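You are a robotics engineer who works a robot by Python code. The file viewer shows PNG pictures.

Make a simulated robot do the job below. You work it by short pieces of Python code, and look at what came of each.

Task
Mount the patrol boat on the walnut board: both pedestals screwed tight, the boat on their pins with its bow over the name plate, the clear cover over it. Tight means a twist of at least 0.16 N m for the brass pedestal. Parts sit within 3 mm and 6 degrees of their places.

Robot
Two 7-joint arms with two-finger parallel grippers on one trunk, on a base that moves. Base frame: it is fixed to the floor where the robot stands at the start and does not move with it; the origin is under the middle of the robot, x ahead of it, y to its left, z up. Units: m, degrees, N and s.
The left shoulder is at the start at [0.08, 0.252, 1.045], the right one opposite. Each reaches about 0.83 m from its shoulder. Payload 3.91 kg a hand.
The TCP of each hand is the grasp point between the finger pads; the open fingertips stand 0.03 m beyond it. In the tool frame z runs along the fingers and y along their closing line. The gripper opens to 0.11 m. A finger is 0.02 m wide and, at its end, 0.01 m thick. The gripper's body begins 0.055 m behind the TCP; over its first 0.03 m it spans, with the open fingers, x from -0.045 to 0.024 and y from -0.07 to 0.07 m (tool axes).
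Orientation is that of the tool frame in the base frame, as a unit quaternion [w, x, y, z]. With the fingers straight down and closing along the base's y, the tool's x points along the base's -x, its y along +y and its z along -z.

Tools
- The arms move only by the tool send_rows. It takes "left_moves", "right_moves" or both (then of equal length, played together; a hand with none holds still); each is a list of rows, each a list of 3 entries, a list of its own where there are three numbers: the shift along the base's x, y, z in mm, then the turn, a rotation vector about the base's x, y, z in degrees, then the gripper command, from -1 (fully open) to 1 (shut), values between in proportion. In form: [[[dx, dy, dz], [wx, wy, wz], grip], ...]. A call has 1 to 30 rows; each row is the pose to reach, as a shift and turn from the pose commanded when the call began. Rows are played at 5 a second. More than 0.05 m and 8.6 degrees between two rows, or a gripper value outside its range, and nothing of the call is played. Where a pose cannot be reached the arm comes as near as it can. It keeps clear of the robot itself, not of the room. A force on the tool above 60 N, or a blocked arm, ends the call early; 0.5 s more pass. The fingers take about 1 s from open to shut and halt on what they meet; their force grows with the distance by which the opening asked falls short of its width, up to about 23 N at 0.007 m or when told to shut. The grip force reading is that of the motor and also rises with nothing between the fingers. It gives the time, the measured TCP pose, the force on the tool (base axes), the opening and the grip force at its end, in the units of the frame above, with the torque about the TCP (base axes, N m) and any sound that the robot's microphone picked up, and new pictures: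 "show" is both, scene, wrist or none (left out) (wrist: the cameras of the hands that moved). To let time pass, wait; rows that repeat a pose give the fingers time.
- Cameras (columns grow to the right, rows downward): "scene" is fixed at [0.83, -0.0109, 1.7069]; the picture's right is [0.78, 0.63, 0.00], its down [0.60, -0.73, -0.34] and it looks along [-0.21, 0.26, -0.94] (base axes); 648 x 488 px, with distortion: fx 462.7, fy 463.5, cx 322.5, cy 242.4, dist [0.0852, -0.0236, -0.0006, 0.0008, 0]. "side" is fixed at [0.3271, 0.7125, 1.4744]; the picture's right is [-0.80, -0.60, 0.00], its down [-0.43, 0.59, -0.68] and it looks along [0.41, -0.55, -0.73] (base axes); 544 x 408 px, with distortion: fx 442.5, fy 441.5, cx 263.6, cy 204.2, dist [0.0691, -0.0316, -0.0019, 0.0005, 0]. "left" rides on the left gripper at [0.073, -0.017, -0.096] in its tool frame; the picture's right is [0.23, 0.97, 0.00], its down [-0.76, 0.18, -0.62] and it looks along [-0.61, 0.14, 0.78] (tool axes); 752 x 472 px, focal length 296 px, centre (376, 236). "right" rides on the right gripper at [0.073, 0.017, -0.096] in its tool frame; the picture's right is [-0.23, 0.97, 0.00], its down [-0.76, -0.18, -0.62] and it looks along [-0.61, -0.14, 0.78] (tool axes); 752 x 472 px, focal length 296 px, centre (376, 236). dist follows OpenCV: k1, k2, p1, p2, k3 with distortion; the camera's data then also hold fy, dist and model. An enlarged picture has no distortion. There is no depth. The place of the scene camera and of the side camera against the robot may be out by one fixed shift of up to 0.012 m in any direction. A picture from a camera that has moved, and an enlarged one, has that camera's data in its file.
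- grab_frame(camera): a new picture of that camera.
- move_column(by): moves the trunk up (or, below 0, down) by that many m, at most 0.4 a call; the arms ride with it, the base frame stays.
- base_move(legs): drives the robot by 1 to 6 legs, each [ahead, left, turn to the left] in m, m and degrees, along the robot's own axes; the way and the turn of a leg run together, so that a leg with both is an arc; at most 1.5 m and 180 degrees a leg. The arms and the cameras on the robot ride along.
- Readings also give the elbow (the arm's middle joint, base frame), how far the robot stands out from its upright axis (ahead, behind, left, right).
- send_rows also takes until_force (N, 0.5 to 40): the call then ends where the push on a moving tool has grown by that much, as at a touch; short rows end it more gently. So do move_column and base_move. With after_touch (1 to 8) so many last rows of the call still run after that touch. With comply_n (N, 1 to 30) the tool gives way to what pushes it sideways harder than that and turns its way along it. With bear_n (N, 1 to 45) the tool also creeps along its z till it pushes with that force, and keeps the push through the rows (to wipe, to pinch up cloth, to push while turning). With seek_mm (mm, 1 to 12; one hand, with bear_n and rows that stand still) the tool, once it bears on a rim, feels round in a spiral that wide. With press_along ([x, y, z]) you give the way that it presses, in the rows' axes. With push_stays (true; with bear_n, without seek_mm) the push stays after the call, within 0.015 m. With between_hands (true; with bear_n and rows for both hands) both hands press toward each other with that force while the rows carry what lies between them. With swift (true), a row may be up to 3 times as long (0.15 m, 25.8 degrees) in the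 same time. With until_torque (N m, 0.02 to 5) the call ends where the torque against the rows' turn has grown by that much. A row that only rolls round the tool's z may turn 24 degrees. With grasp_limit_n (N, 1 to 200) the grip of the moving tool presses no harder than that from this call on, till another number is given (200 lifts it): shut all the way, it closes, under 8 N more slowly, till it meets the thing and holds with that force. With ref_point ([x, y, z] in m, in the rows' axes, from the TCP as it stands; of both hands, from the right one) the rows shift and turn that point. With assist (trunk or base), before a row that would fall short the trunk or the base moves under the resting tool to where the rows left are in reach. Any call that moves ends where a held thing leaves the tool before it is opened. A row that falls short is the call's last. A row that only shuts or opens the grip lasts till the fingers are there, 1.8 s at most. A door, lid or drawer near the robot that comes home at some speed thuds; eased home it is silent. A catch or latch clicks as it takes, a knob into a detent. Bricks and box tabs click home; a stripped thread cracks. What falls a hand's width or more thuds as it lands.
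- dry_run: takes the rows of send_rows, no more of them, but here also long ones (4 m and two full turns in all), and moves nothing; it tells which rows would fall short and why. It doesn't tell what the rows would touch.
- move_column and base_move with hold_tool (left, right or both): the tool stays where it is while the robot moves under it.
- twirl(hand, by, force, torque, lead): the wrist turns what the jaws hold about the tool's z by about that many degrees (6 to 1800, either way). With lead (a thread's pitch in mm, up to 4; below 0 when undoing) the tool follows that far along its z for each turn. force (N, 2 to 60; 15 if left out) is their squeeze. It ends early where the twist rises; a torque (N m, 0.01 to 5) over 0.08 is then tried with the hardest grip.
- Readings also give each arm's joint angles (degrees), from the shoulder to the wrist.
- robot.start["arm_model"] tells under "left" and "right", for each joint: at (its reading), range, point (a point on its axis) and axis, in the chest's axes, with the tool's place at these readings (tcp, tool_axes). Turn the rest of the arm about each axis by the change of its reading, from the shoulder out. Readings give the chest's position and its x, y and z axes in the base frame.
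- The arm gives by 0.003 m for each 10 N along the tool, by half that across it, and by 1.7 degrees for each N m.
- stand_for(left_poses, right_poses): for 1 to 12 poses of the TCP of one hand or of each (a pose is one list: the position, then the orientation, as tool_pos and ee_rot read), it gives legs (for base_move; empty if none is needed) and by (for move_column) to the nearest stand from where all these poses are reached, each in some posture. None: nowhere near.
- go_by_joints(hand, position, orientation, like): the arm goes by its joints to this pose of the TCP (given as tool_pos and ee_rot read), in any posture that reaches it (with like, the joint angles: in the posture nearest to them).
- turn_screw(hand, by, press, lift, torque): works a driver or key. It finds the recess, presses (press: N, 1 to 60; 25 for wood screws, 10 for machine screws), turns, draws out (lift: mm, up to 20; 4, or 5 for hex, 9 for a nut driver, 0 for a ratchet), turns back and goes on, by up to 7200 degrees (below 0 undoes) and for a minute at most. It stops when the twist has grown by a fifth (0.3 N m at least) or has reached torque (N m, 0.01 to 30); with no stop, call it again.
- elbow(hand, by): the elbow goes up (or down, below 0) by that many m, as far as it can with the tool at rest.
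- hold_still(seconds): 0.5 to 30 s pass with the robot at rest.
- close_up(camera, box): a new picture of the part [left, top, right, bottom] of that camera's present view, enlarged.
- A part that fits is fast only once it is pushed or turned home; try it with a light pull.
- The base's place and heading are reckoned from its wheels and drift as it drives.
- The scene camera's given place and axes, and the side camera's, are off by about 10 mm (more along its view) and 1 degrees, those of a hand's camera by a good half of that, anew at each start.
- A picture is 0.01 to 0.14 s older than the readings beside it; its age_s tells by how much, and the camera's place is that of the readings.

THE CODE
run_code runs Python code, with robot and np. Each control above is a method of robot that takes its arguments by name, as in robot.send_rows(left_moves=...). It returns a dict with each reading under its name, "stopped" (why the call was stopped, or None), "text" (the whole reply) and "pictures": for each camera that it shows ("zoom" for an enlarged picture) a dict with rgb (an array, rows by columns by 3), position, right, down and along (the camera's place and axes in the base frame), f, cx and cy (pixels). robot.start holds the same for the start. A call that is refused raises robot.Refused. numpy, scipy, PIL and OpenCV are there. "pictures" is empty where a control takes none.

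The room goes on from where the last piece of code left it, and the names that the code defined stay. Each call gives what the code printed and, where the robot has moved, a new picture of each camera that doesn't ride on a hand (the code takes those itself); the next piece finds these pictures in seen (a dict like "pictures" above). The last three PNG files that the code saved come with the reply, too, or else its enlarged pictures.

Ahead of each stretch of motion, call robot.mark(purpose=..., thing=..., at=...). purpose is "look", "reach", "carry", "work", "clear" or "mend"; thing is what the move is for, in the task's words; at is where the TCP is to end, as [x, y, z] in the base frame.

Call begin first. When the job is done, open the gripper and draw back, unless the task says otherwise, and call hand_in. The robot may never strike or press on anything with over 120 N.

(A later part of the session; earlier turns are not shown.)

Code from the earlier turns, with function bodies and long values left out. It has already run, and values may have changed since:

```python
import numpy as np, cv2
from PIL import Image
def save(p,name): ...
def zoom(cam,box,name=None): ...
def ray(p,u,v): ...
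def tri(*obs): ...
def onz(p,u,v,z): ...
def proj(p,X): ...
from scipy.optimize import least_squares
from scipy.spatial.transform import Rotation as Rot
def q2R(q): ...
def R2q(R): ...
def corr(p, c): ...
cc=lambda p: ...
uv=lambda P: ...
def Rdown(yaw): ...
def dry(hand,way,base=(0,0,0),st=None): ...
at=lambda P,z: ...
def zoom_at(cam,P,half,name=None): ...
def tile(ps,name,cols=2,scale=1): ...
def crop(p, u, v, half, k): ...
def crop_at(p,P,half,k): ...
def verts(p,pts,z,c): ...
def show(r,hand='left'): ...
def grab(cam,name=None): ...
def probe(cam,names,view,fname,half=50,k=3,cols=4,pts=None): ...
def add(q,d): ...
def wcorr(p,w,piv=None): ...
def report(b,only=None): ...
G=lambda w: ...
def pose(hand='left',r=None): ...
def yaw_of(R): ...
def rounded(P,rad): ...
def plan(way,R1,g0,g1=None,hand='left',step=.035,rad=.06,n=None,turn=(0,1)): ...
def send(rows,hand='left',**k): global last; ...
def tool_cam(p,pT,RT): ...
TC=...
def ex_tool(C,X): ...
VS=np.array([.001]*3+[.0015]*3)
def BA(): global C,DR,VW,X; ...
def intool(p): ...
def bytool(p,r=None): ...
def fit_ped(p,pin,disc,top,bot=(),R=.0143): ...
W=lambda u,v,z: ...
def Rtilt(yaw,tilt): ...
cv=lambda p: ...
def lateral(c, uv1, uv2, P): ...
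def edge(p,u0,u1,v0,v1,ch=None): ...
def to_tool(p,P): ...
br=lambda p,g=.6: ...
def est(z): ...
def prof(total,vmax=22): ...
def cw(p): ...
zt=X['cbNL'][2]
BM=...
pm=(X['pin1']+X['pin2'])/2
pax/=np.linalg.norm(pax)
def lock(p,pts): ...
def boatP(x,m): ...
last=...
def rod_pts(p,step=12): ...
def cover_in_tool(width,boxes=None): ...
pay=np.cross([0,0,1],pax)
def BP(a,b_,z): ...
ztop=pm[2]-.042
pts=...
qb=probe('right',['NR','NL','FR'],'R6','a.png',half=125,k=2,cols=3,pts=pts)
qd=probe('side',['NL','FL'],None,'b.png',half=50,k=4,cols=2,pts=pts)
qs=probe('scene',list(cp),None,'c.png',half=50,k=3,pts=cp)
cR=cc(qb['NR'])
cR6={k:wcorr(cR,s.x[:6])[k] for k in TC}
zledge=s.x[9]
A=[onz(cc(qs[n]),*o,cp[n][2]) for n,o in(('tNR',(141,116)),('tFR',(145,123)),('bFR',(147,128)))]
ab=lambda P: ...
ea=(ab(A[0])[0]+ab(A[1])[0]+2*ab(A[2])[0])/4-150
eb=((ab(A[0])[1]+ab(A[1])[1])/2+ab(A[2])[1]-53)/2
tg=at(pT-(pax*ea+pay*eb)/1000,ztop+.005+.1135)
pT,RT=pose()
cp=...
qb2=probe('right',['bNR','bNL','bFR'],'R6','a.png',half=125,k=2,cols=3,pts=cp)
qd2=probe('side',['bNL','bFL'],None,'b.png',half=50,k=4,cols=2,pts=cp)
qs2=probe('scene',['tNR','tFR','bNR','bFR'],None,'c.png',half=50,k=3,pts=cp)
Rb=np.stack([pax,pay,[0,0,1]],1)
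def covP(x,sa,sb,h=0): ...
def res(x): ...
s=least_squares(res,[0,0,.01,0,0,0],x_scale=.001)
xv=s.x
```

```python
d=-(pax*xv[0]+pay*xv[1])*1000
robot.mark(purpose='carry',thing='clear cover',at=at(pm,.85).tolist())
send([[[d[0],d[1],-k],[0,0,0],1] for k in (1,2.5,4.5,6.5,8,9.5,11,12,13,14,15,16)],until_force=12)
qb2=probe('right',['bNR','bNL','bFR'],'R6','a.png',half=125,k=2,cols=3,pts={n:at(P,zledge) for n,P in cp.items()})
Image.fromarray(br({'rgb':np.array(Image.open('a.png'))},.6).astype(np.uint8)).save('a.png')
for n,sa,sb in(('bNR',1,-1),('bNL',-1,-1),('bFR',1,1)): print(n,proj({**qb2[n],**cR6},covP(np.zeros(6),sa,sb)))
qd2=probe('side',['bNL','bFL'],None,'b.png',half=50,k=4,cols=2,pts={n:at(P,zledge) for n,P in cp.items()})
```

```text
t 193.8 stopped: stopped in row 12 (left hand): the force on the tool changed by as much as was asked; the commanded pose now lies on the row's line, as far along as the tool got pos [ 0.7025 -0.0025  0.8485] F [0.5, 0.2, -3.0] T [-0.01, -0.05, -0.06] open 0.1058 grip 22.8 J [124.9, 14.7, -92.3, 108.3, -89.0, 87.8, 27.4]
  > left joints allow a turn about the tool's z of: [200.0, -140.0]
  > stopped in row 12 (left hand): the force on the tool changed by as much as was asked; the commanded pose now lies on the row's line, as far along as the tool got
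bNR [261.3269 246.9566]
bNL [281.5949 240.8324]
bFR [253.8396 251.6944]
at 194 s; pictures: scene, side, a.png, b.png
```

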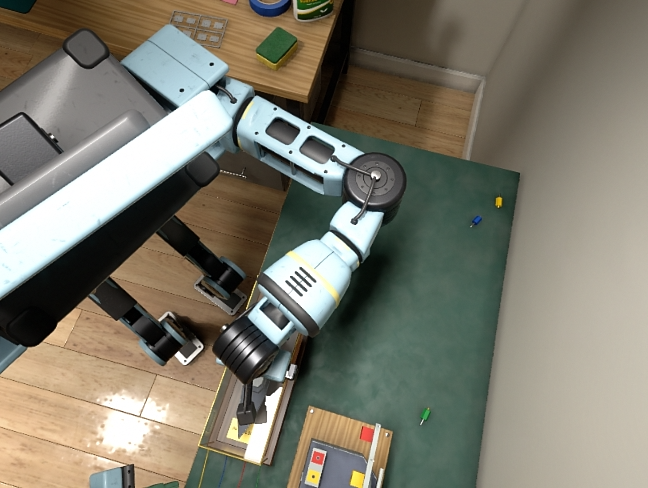

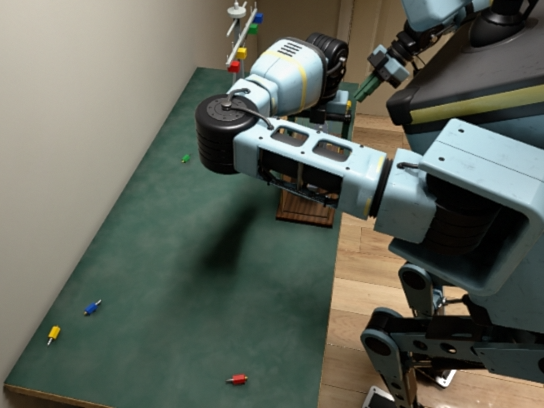

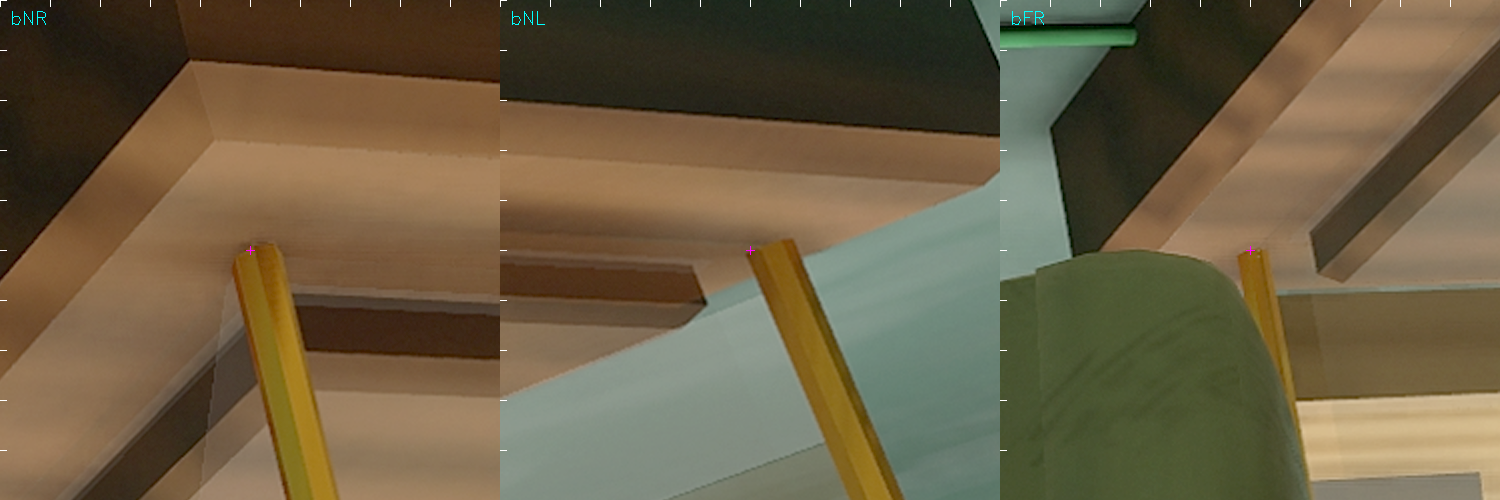

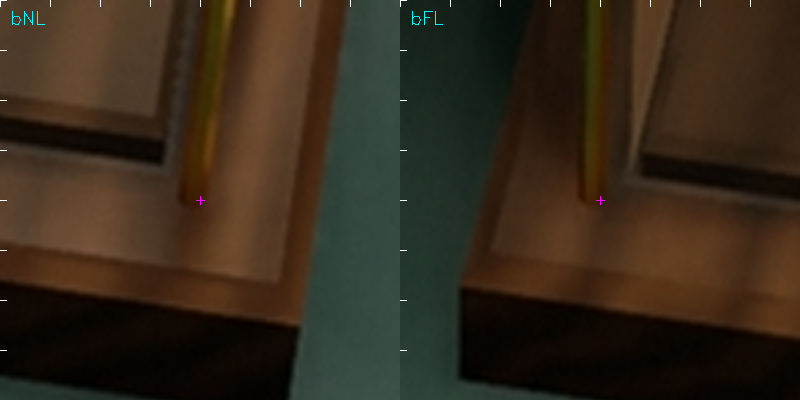

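```python
pL,_=pose();end=at(pL+np.array([-.02,.13,0]),1.0)
robot.mark(purpose='clear',thing='clear cover',at=end.tolist())
send([[[0,0,0],[0,0,0],-1]])
if last['left_opening']>.108:
    pL,_=pose()
    rl=plan([at(pL,.985),end],None,-1,rad=.05,step=.025)
    rr=[[[0,0,0],[0,0,0],-1]]*len(rl)
    t=robot.dry_run(left_moves=rl,right_moves=rr)['text'];print(t)
    if t.startswith('every'):
        last=robot.send_rows(left_moves=rl,right_moves=rr);print(last['text'])
        zoom('scene',[170,275,350,480],'a.png');grab('right','b.png');zoom('side',[250,95,370,235],'c.png')
```

```text
t 194.4 stopped: None pos [ 0.701  -0.0014  0.8504] F [-0.8, 0.4, -0.1] T [0.04, -0.03, -0.02] open 0.11 grip 0.0 J [124.9, 14.7, -92.3, 108.6, -89.0, 87.8, 27.7]
  > left joints allow a turn about the tool's z of: [200.0, -140.0]
every row is in reach
time: 197.5
left_tool_pos: [0.6836, 0.1261, 0.9992]
left_ee_rot: [0.001, 0.838, -0.545, -0.002]
left_ft_force: [0.6, -0.8, -0.1]
left_torque: [0.02, -0.01, -0.02]
left_opening: 0.11
left_gripper_force: 0.0
left_joint angles: [136.2, 35.9, -77.0, 119.8, -70.2, 102.2, 21.1]
left_elbow: [0.6424, 0.4213, 1.1165]
right_tool_pos: [0.7131, -0.2568, 0.8218]
right_ee_rot: [0.318, -0.407, 0.843, 0.152]
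right_ft_force: [0.7, -0.7, -0.2]
right_torque: [0.0, 0.02, 0.02]
right_opening: 0.11
right_gripper_force: 0.0
right_joint angles: [159.3, 78.0, -146.3, 135.3, -105.8, 29.2, -172.2]
right_elbow: [0.4508, -0.5736, 1.0742]
left joints allow a turn about the tool's z of: [190.0, -160.0]
right joints allow a turn about the tool's z of: [340.0, 0.0]
trunk travel left (down, up): [-0.305, 0.209]
robot x, y, heading: [0.2795, 0.0012, -0.2]
stands out: [0.497, 0.315, 0.492, 0.648]
chest position: [0.3464, -0.0006, 1.0549]
chest axes: [[0.8355, 0.0005, -0.5495], [-0.0006, 1.0, 0.0], [0.5495, 0.0003, 0.8355]]
at 197 s; pictures: scene, side, a.png, b.png, c.png
```

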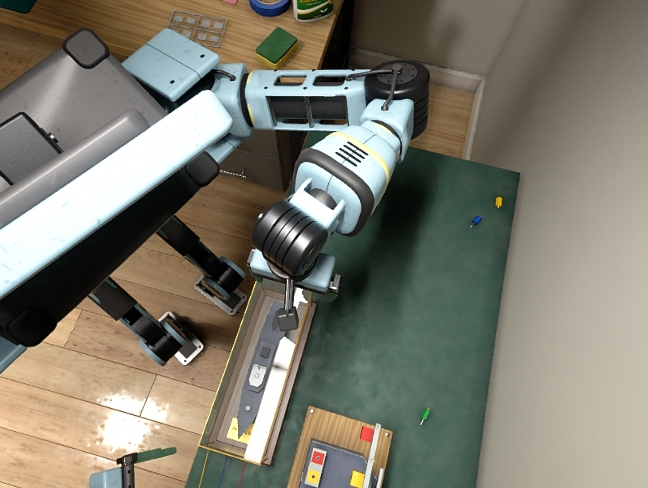

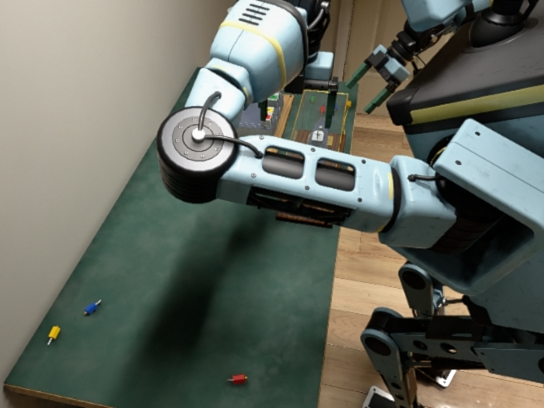

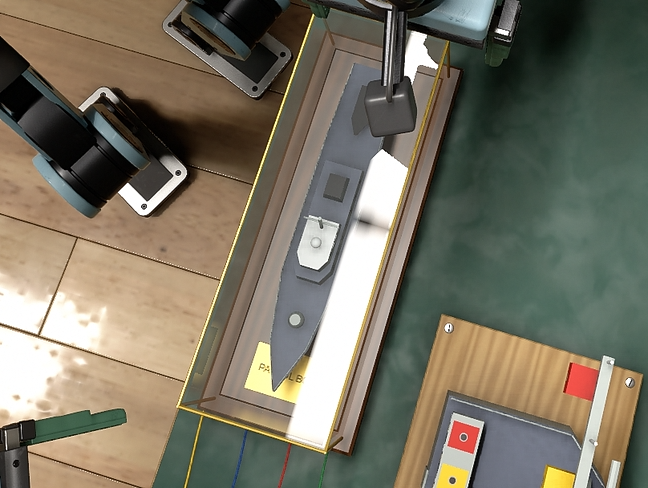

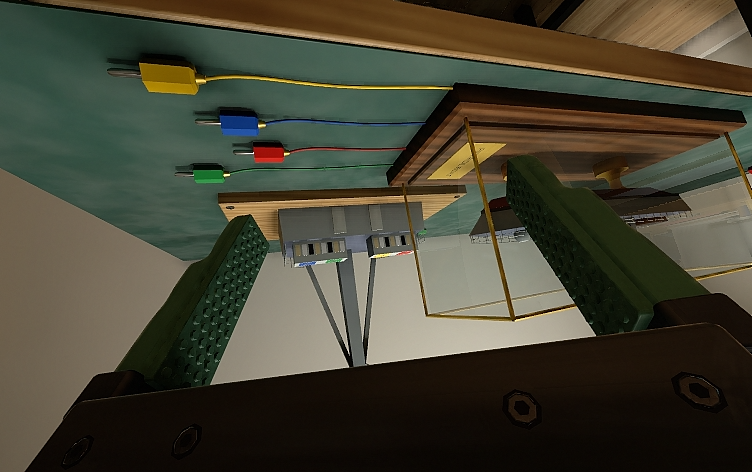

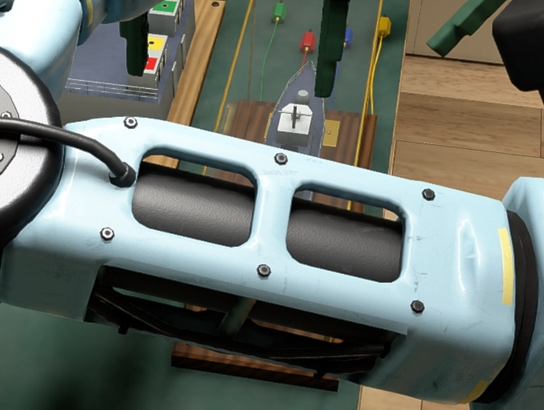

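```python
pts={n:at(P,zledge) for n,P in cp.items()}
qb3=probe('right',['bNR','bNL','bFR'],'R6','a.png',half=125,k=2,cols=3,pts=pts)
Image.fromarray(br({'rgb':np.array(Image.open('a.png'))},.6).astype(np.uint8)).save('a.png')
bp={n:BP(*BM[n][:2],pm[2]-.008+BM[n][2]) for n in('bow','turret','mast','fAN','dinN')};bp['tNR']=covP(np.zeros(6),1,-1,.127);bp['tFR']=covP(np.zeros(6),1,1,.127);bp['bFL']=covP(np.zeros(6),-1,1)
q=probe('scene',list(bp),None,'b.png',half=50,k=3,pts=bp)
```

```text
at 197 s; pictures: a.png, b.png
```

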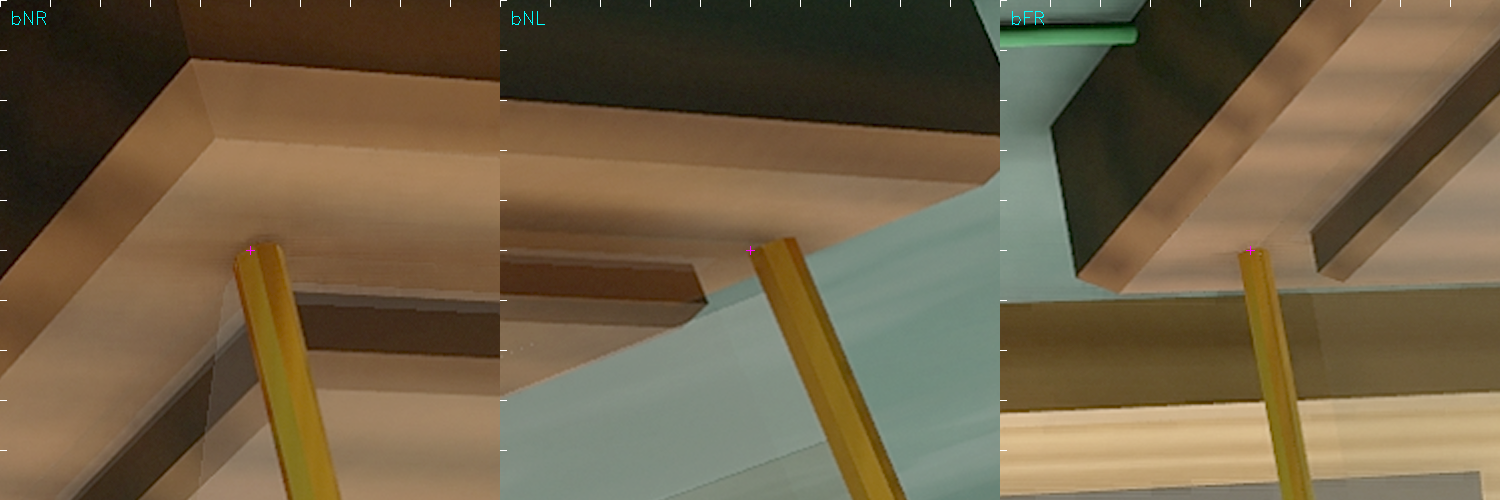

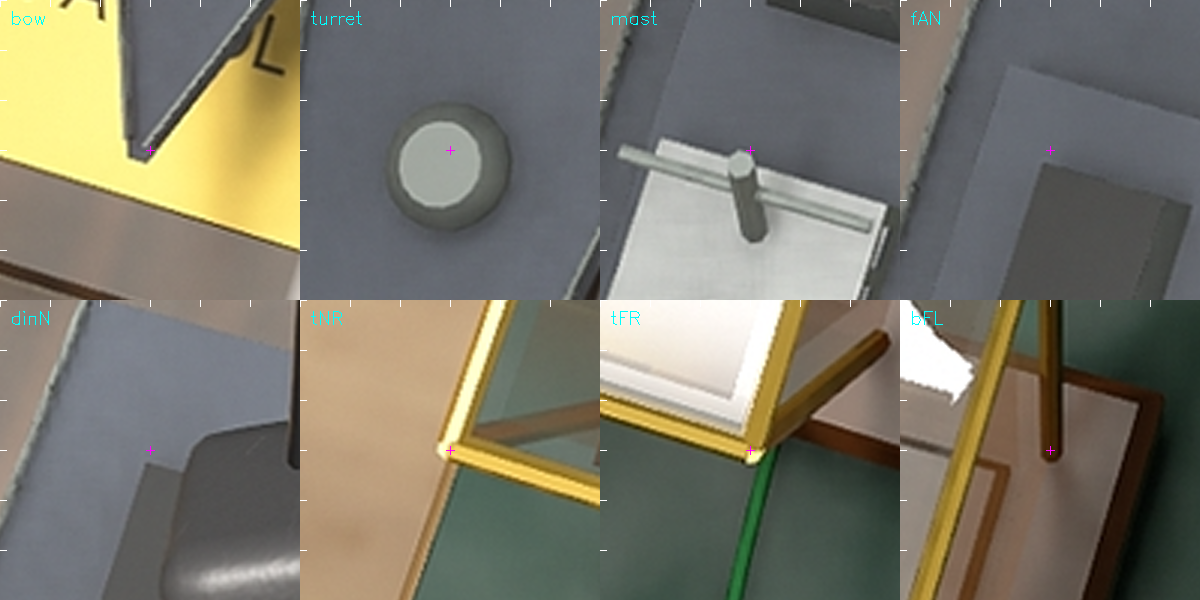

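Request:
hand_in()

```text
Handed in.
```

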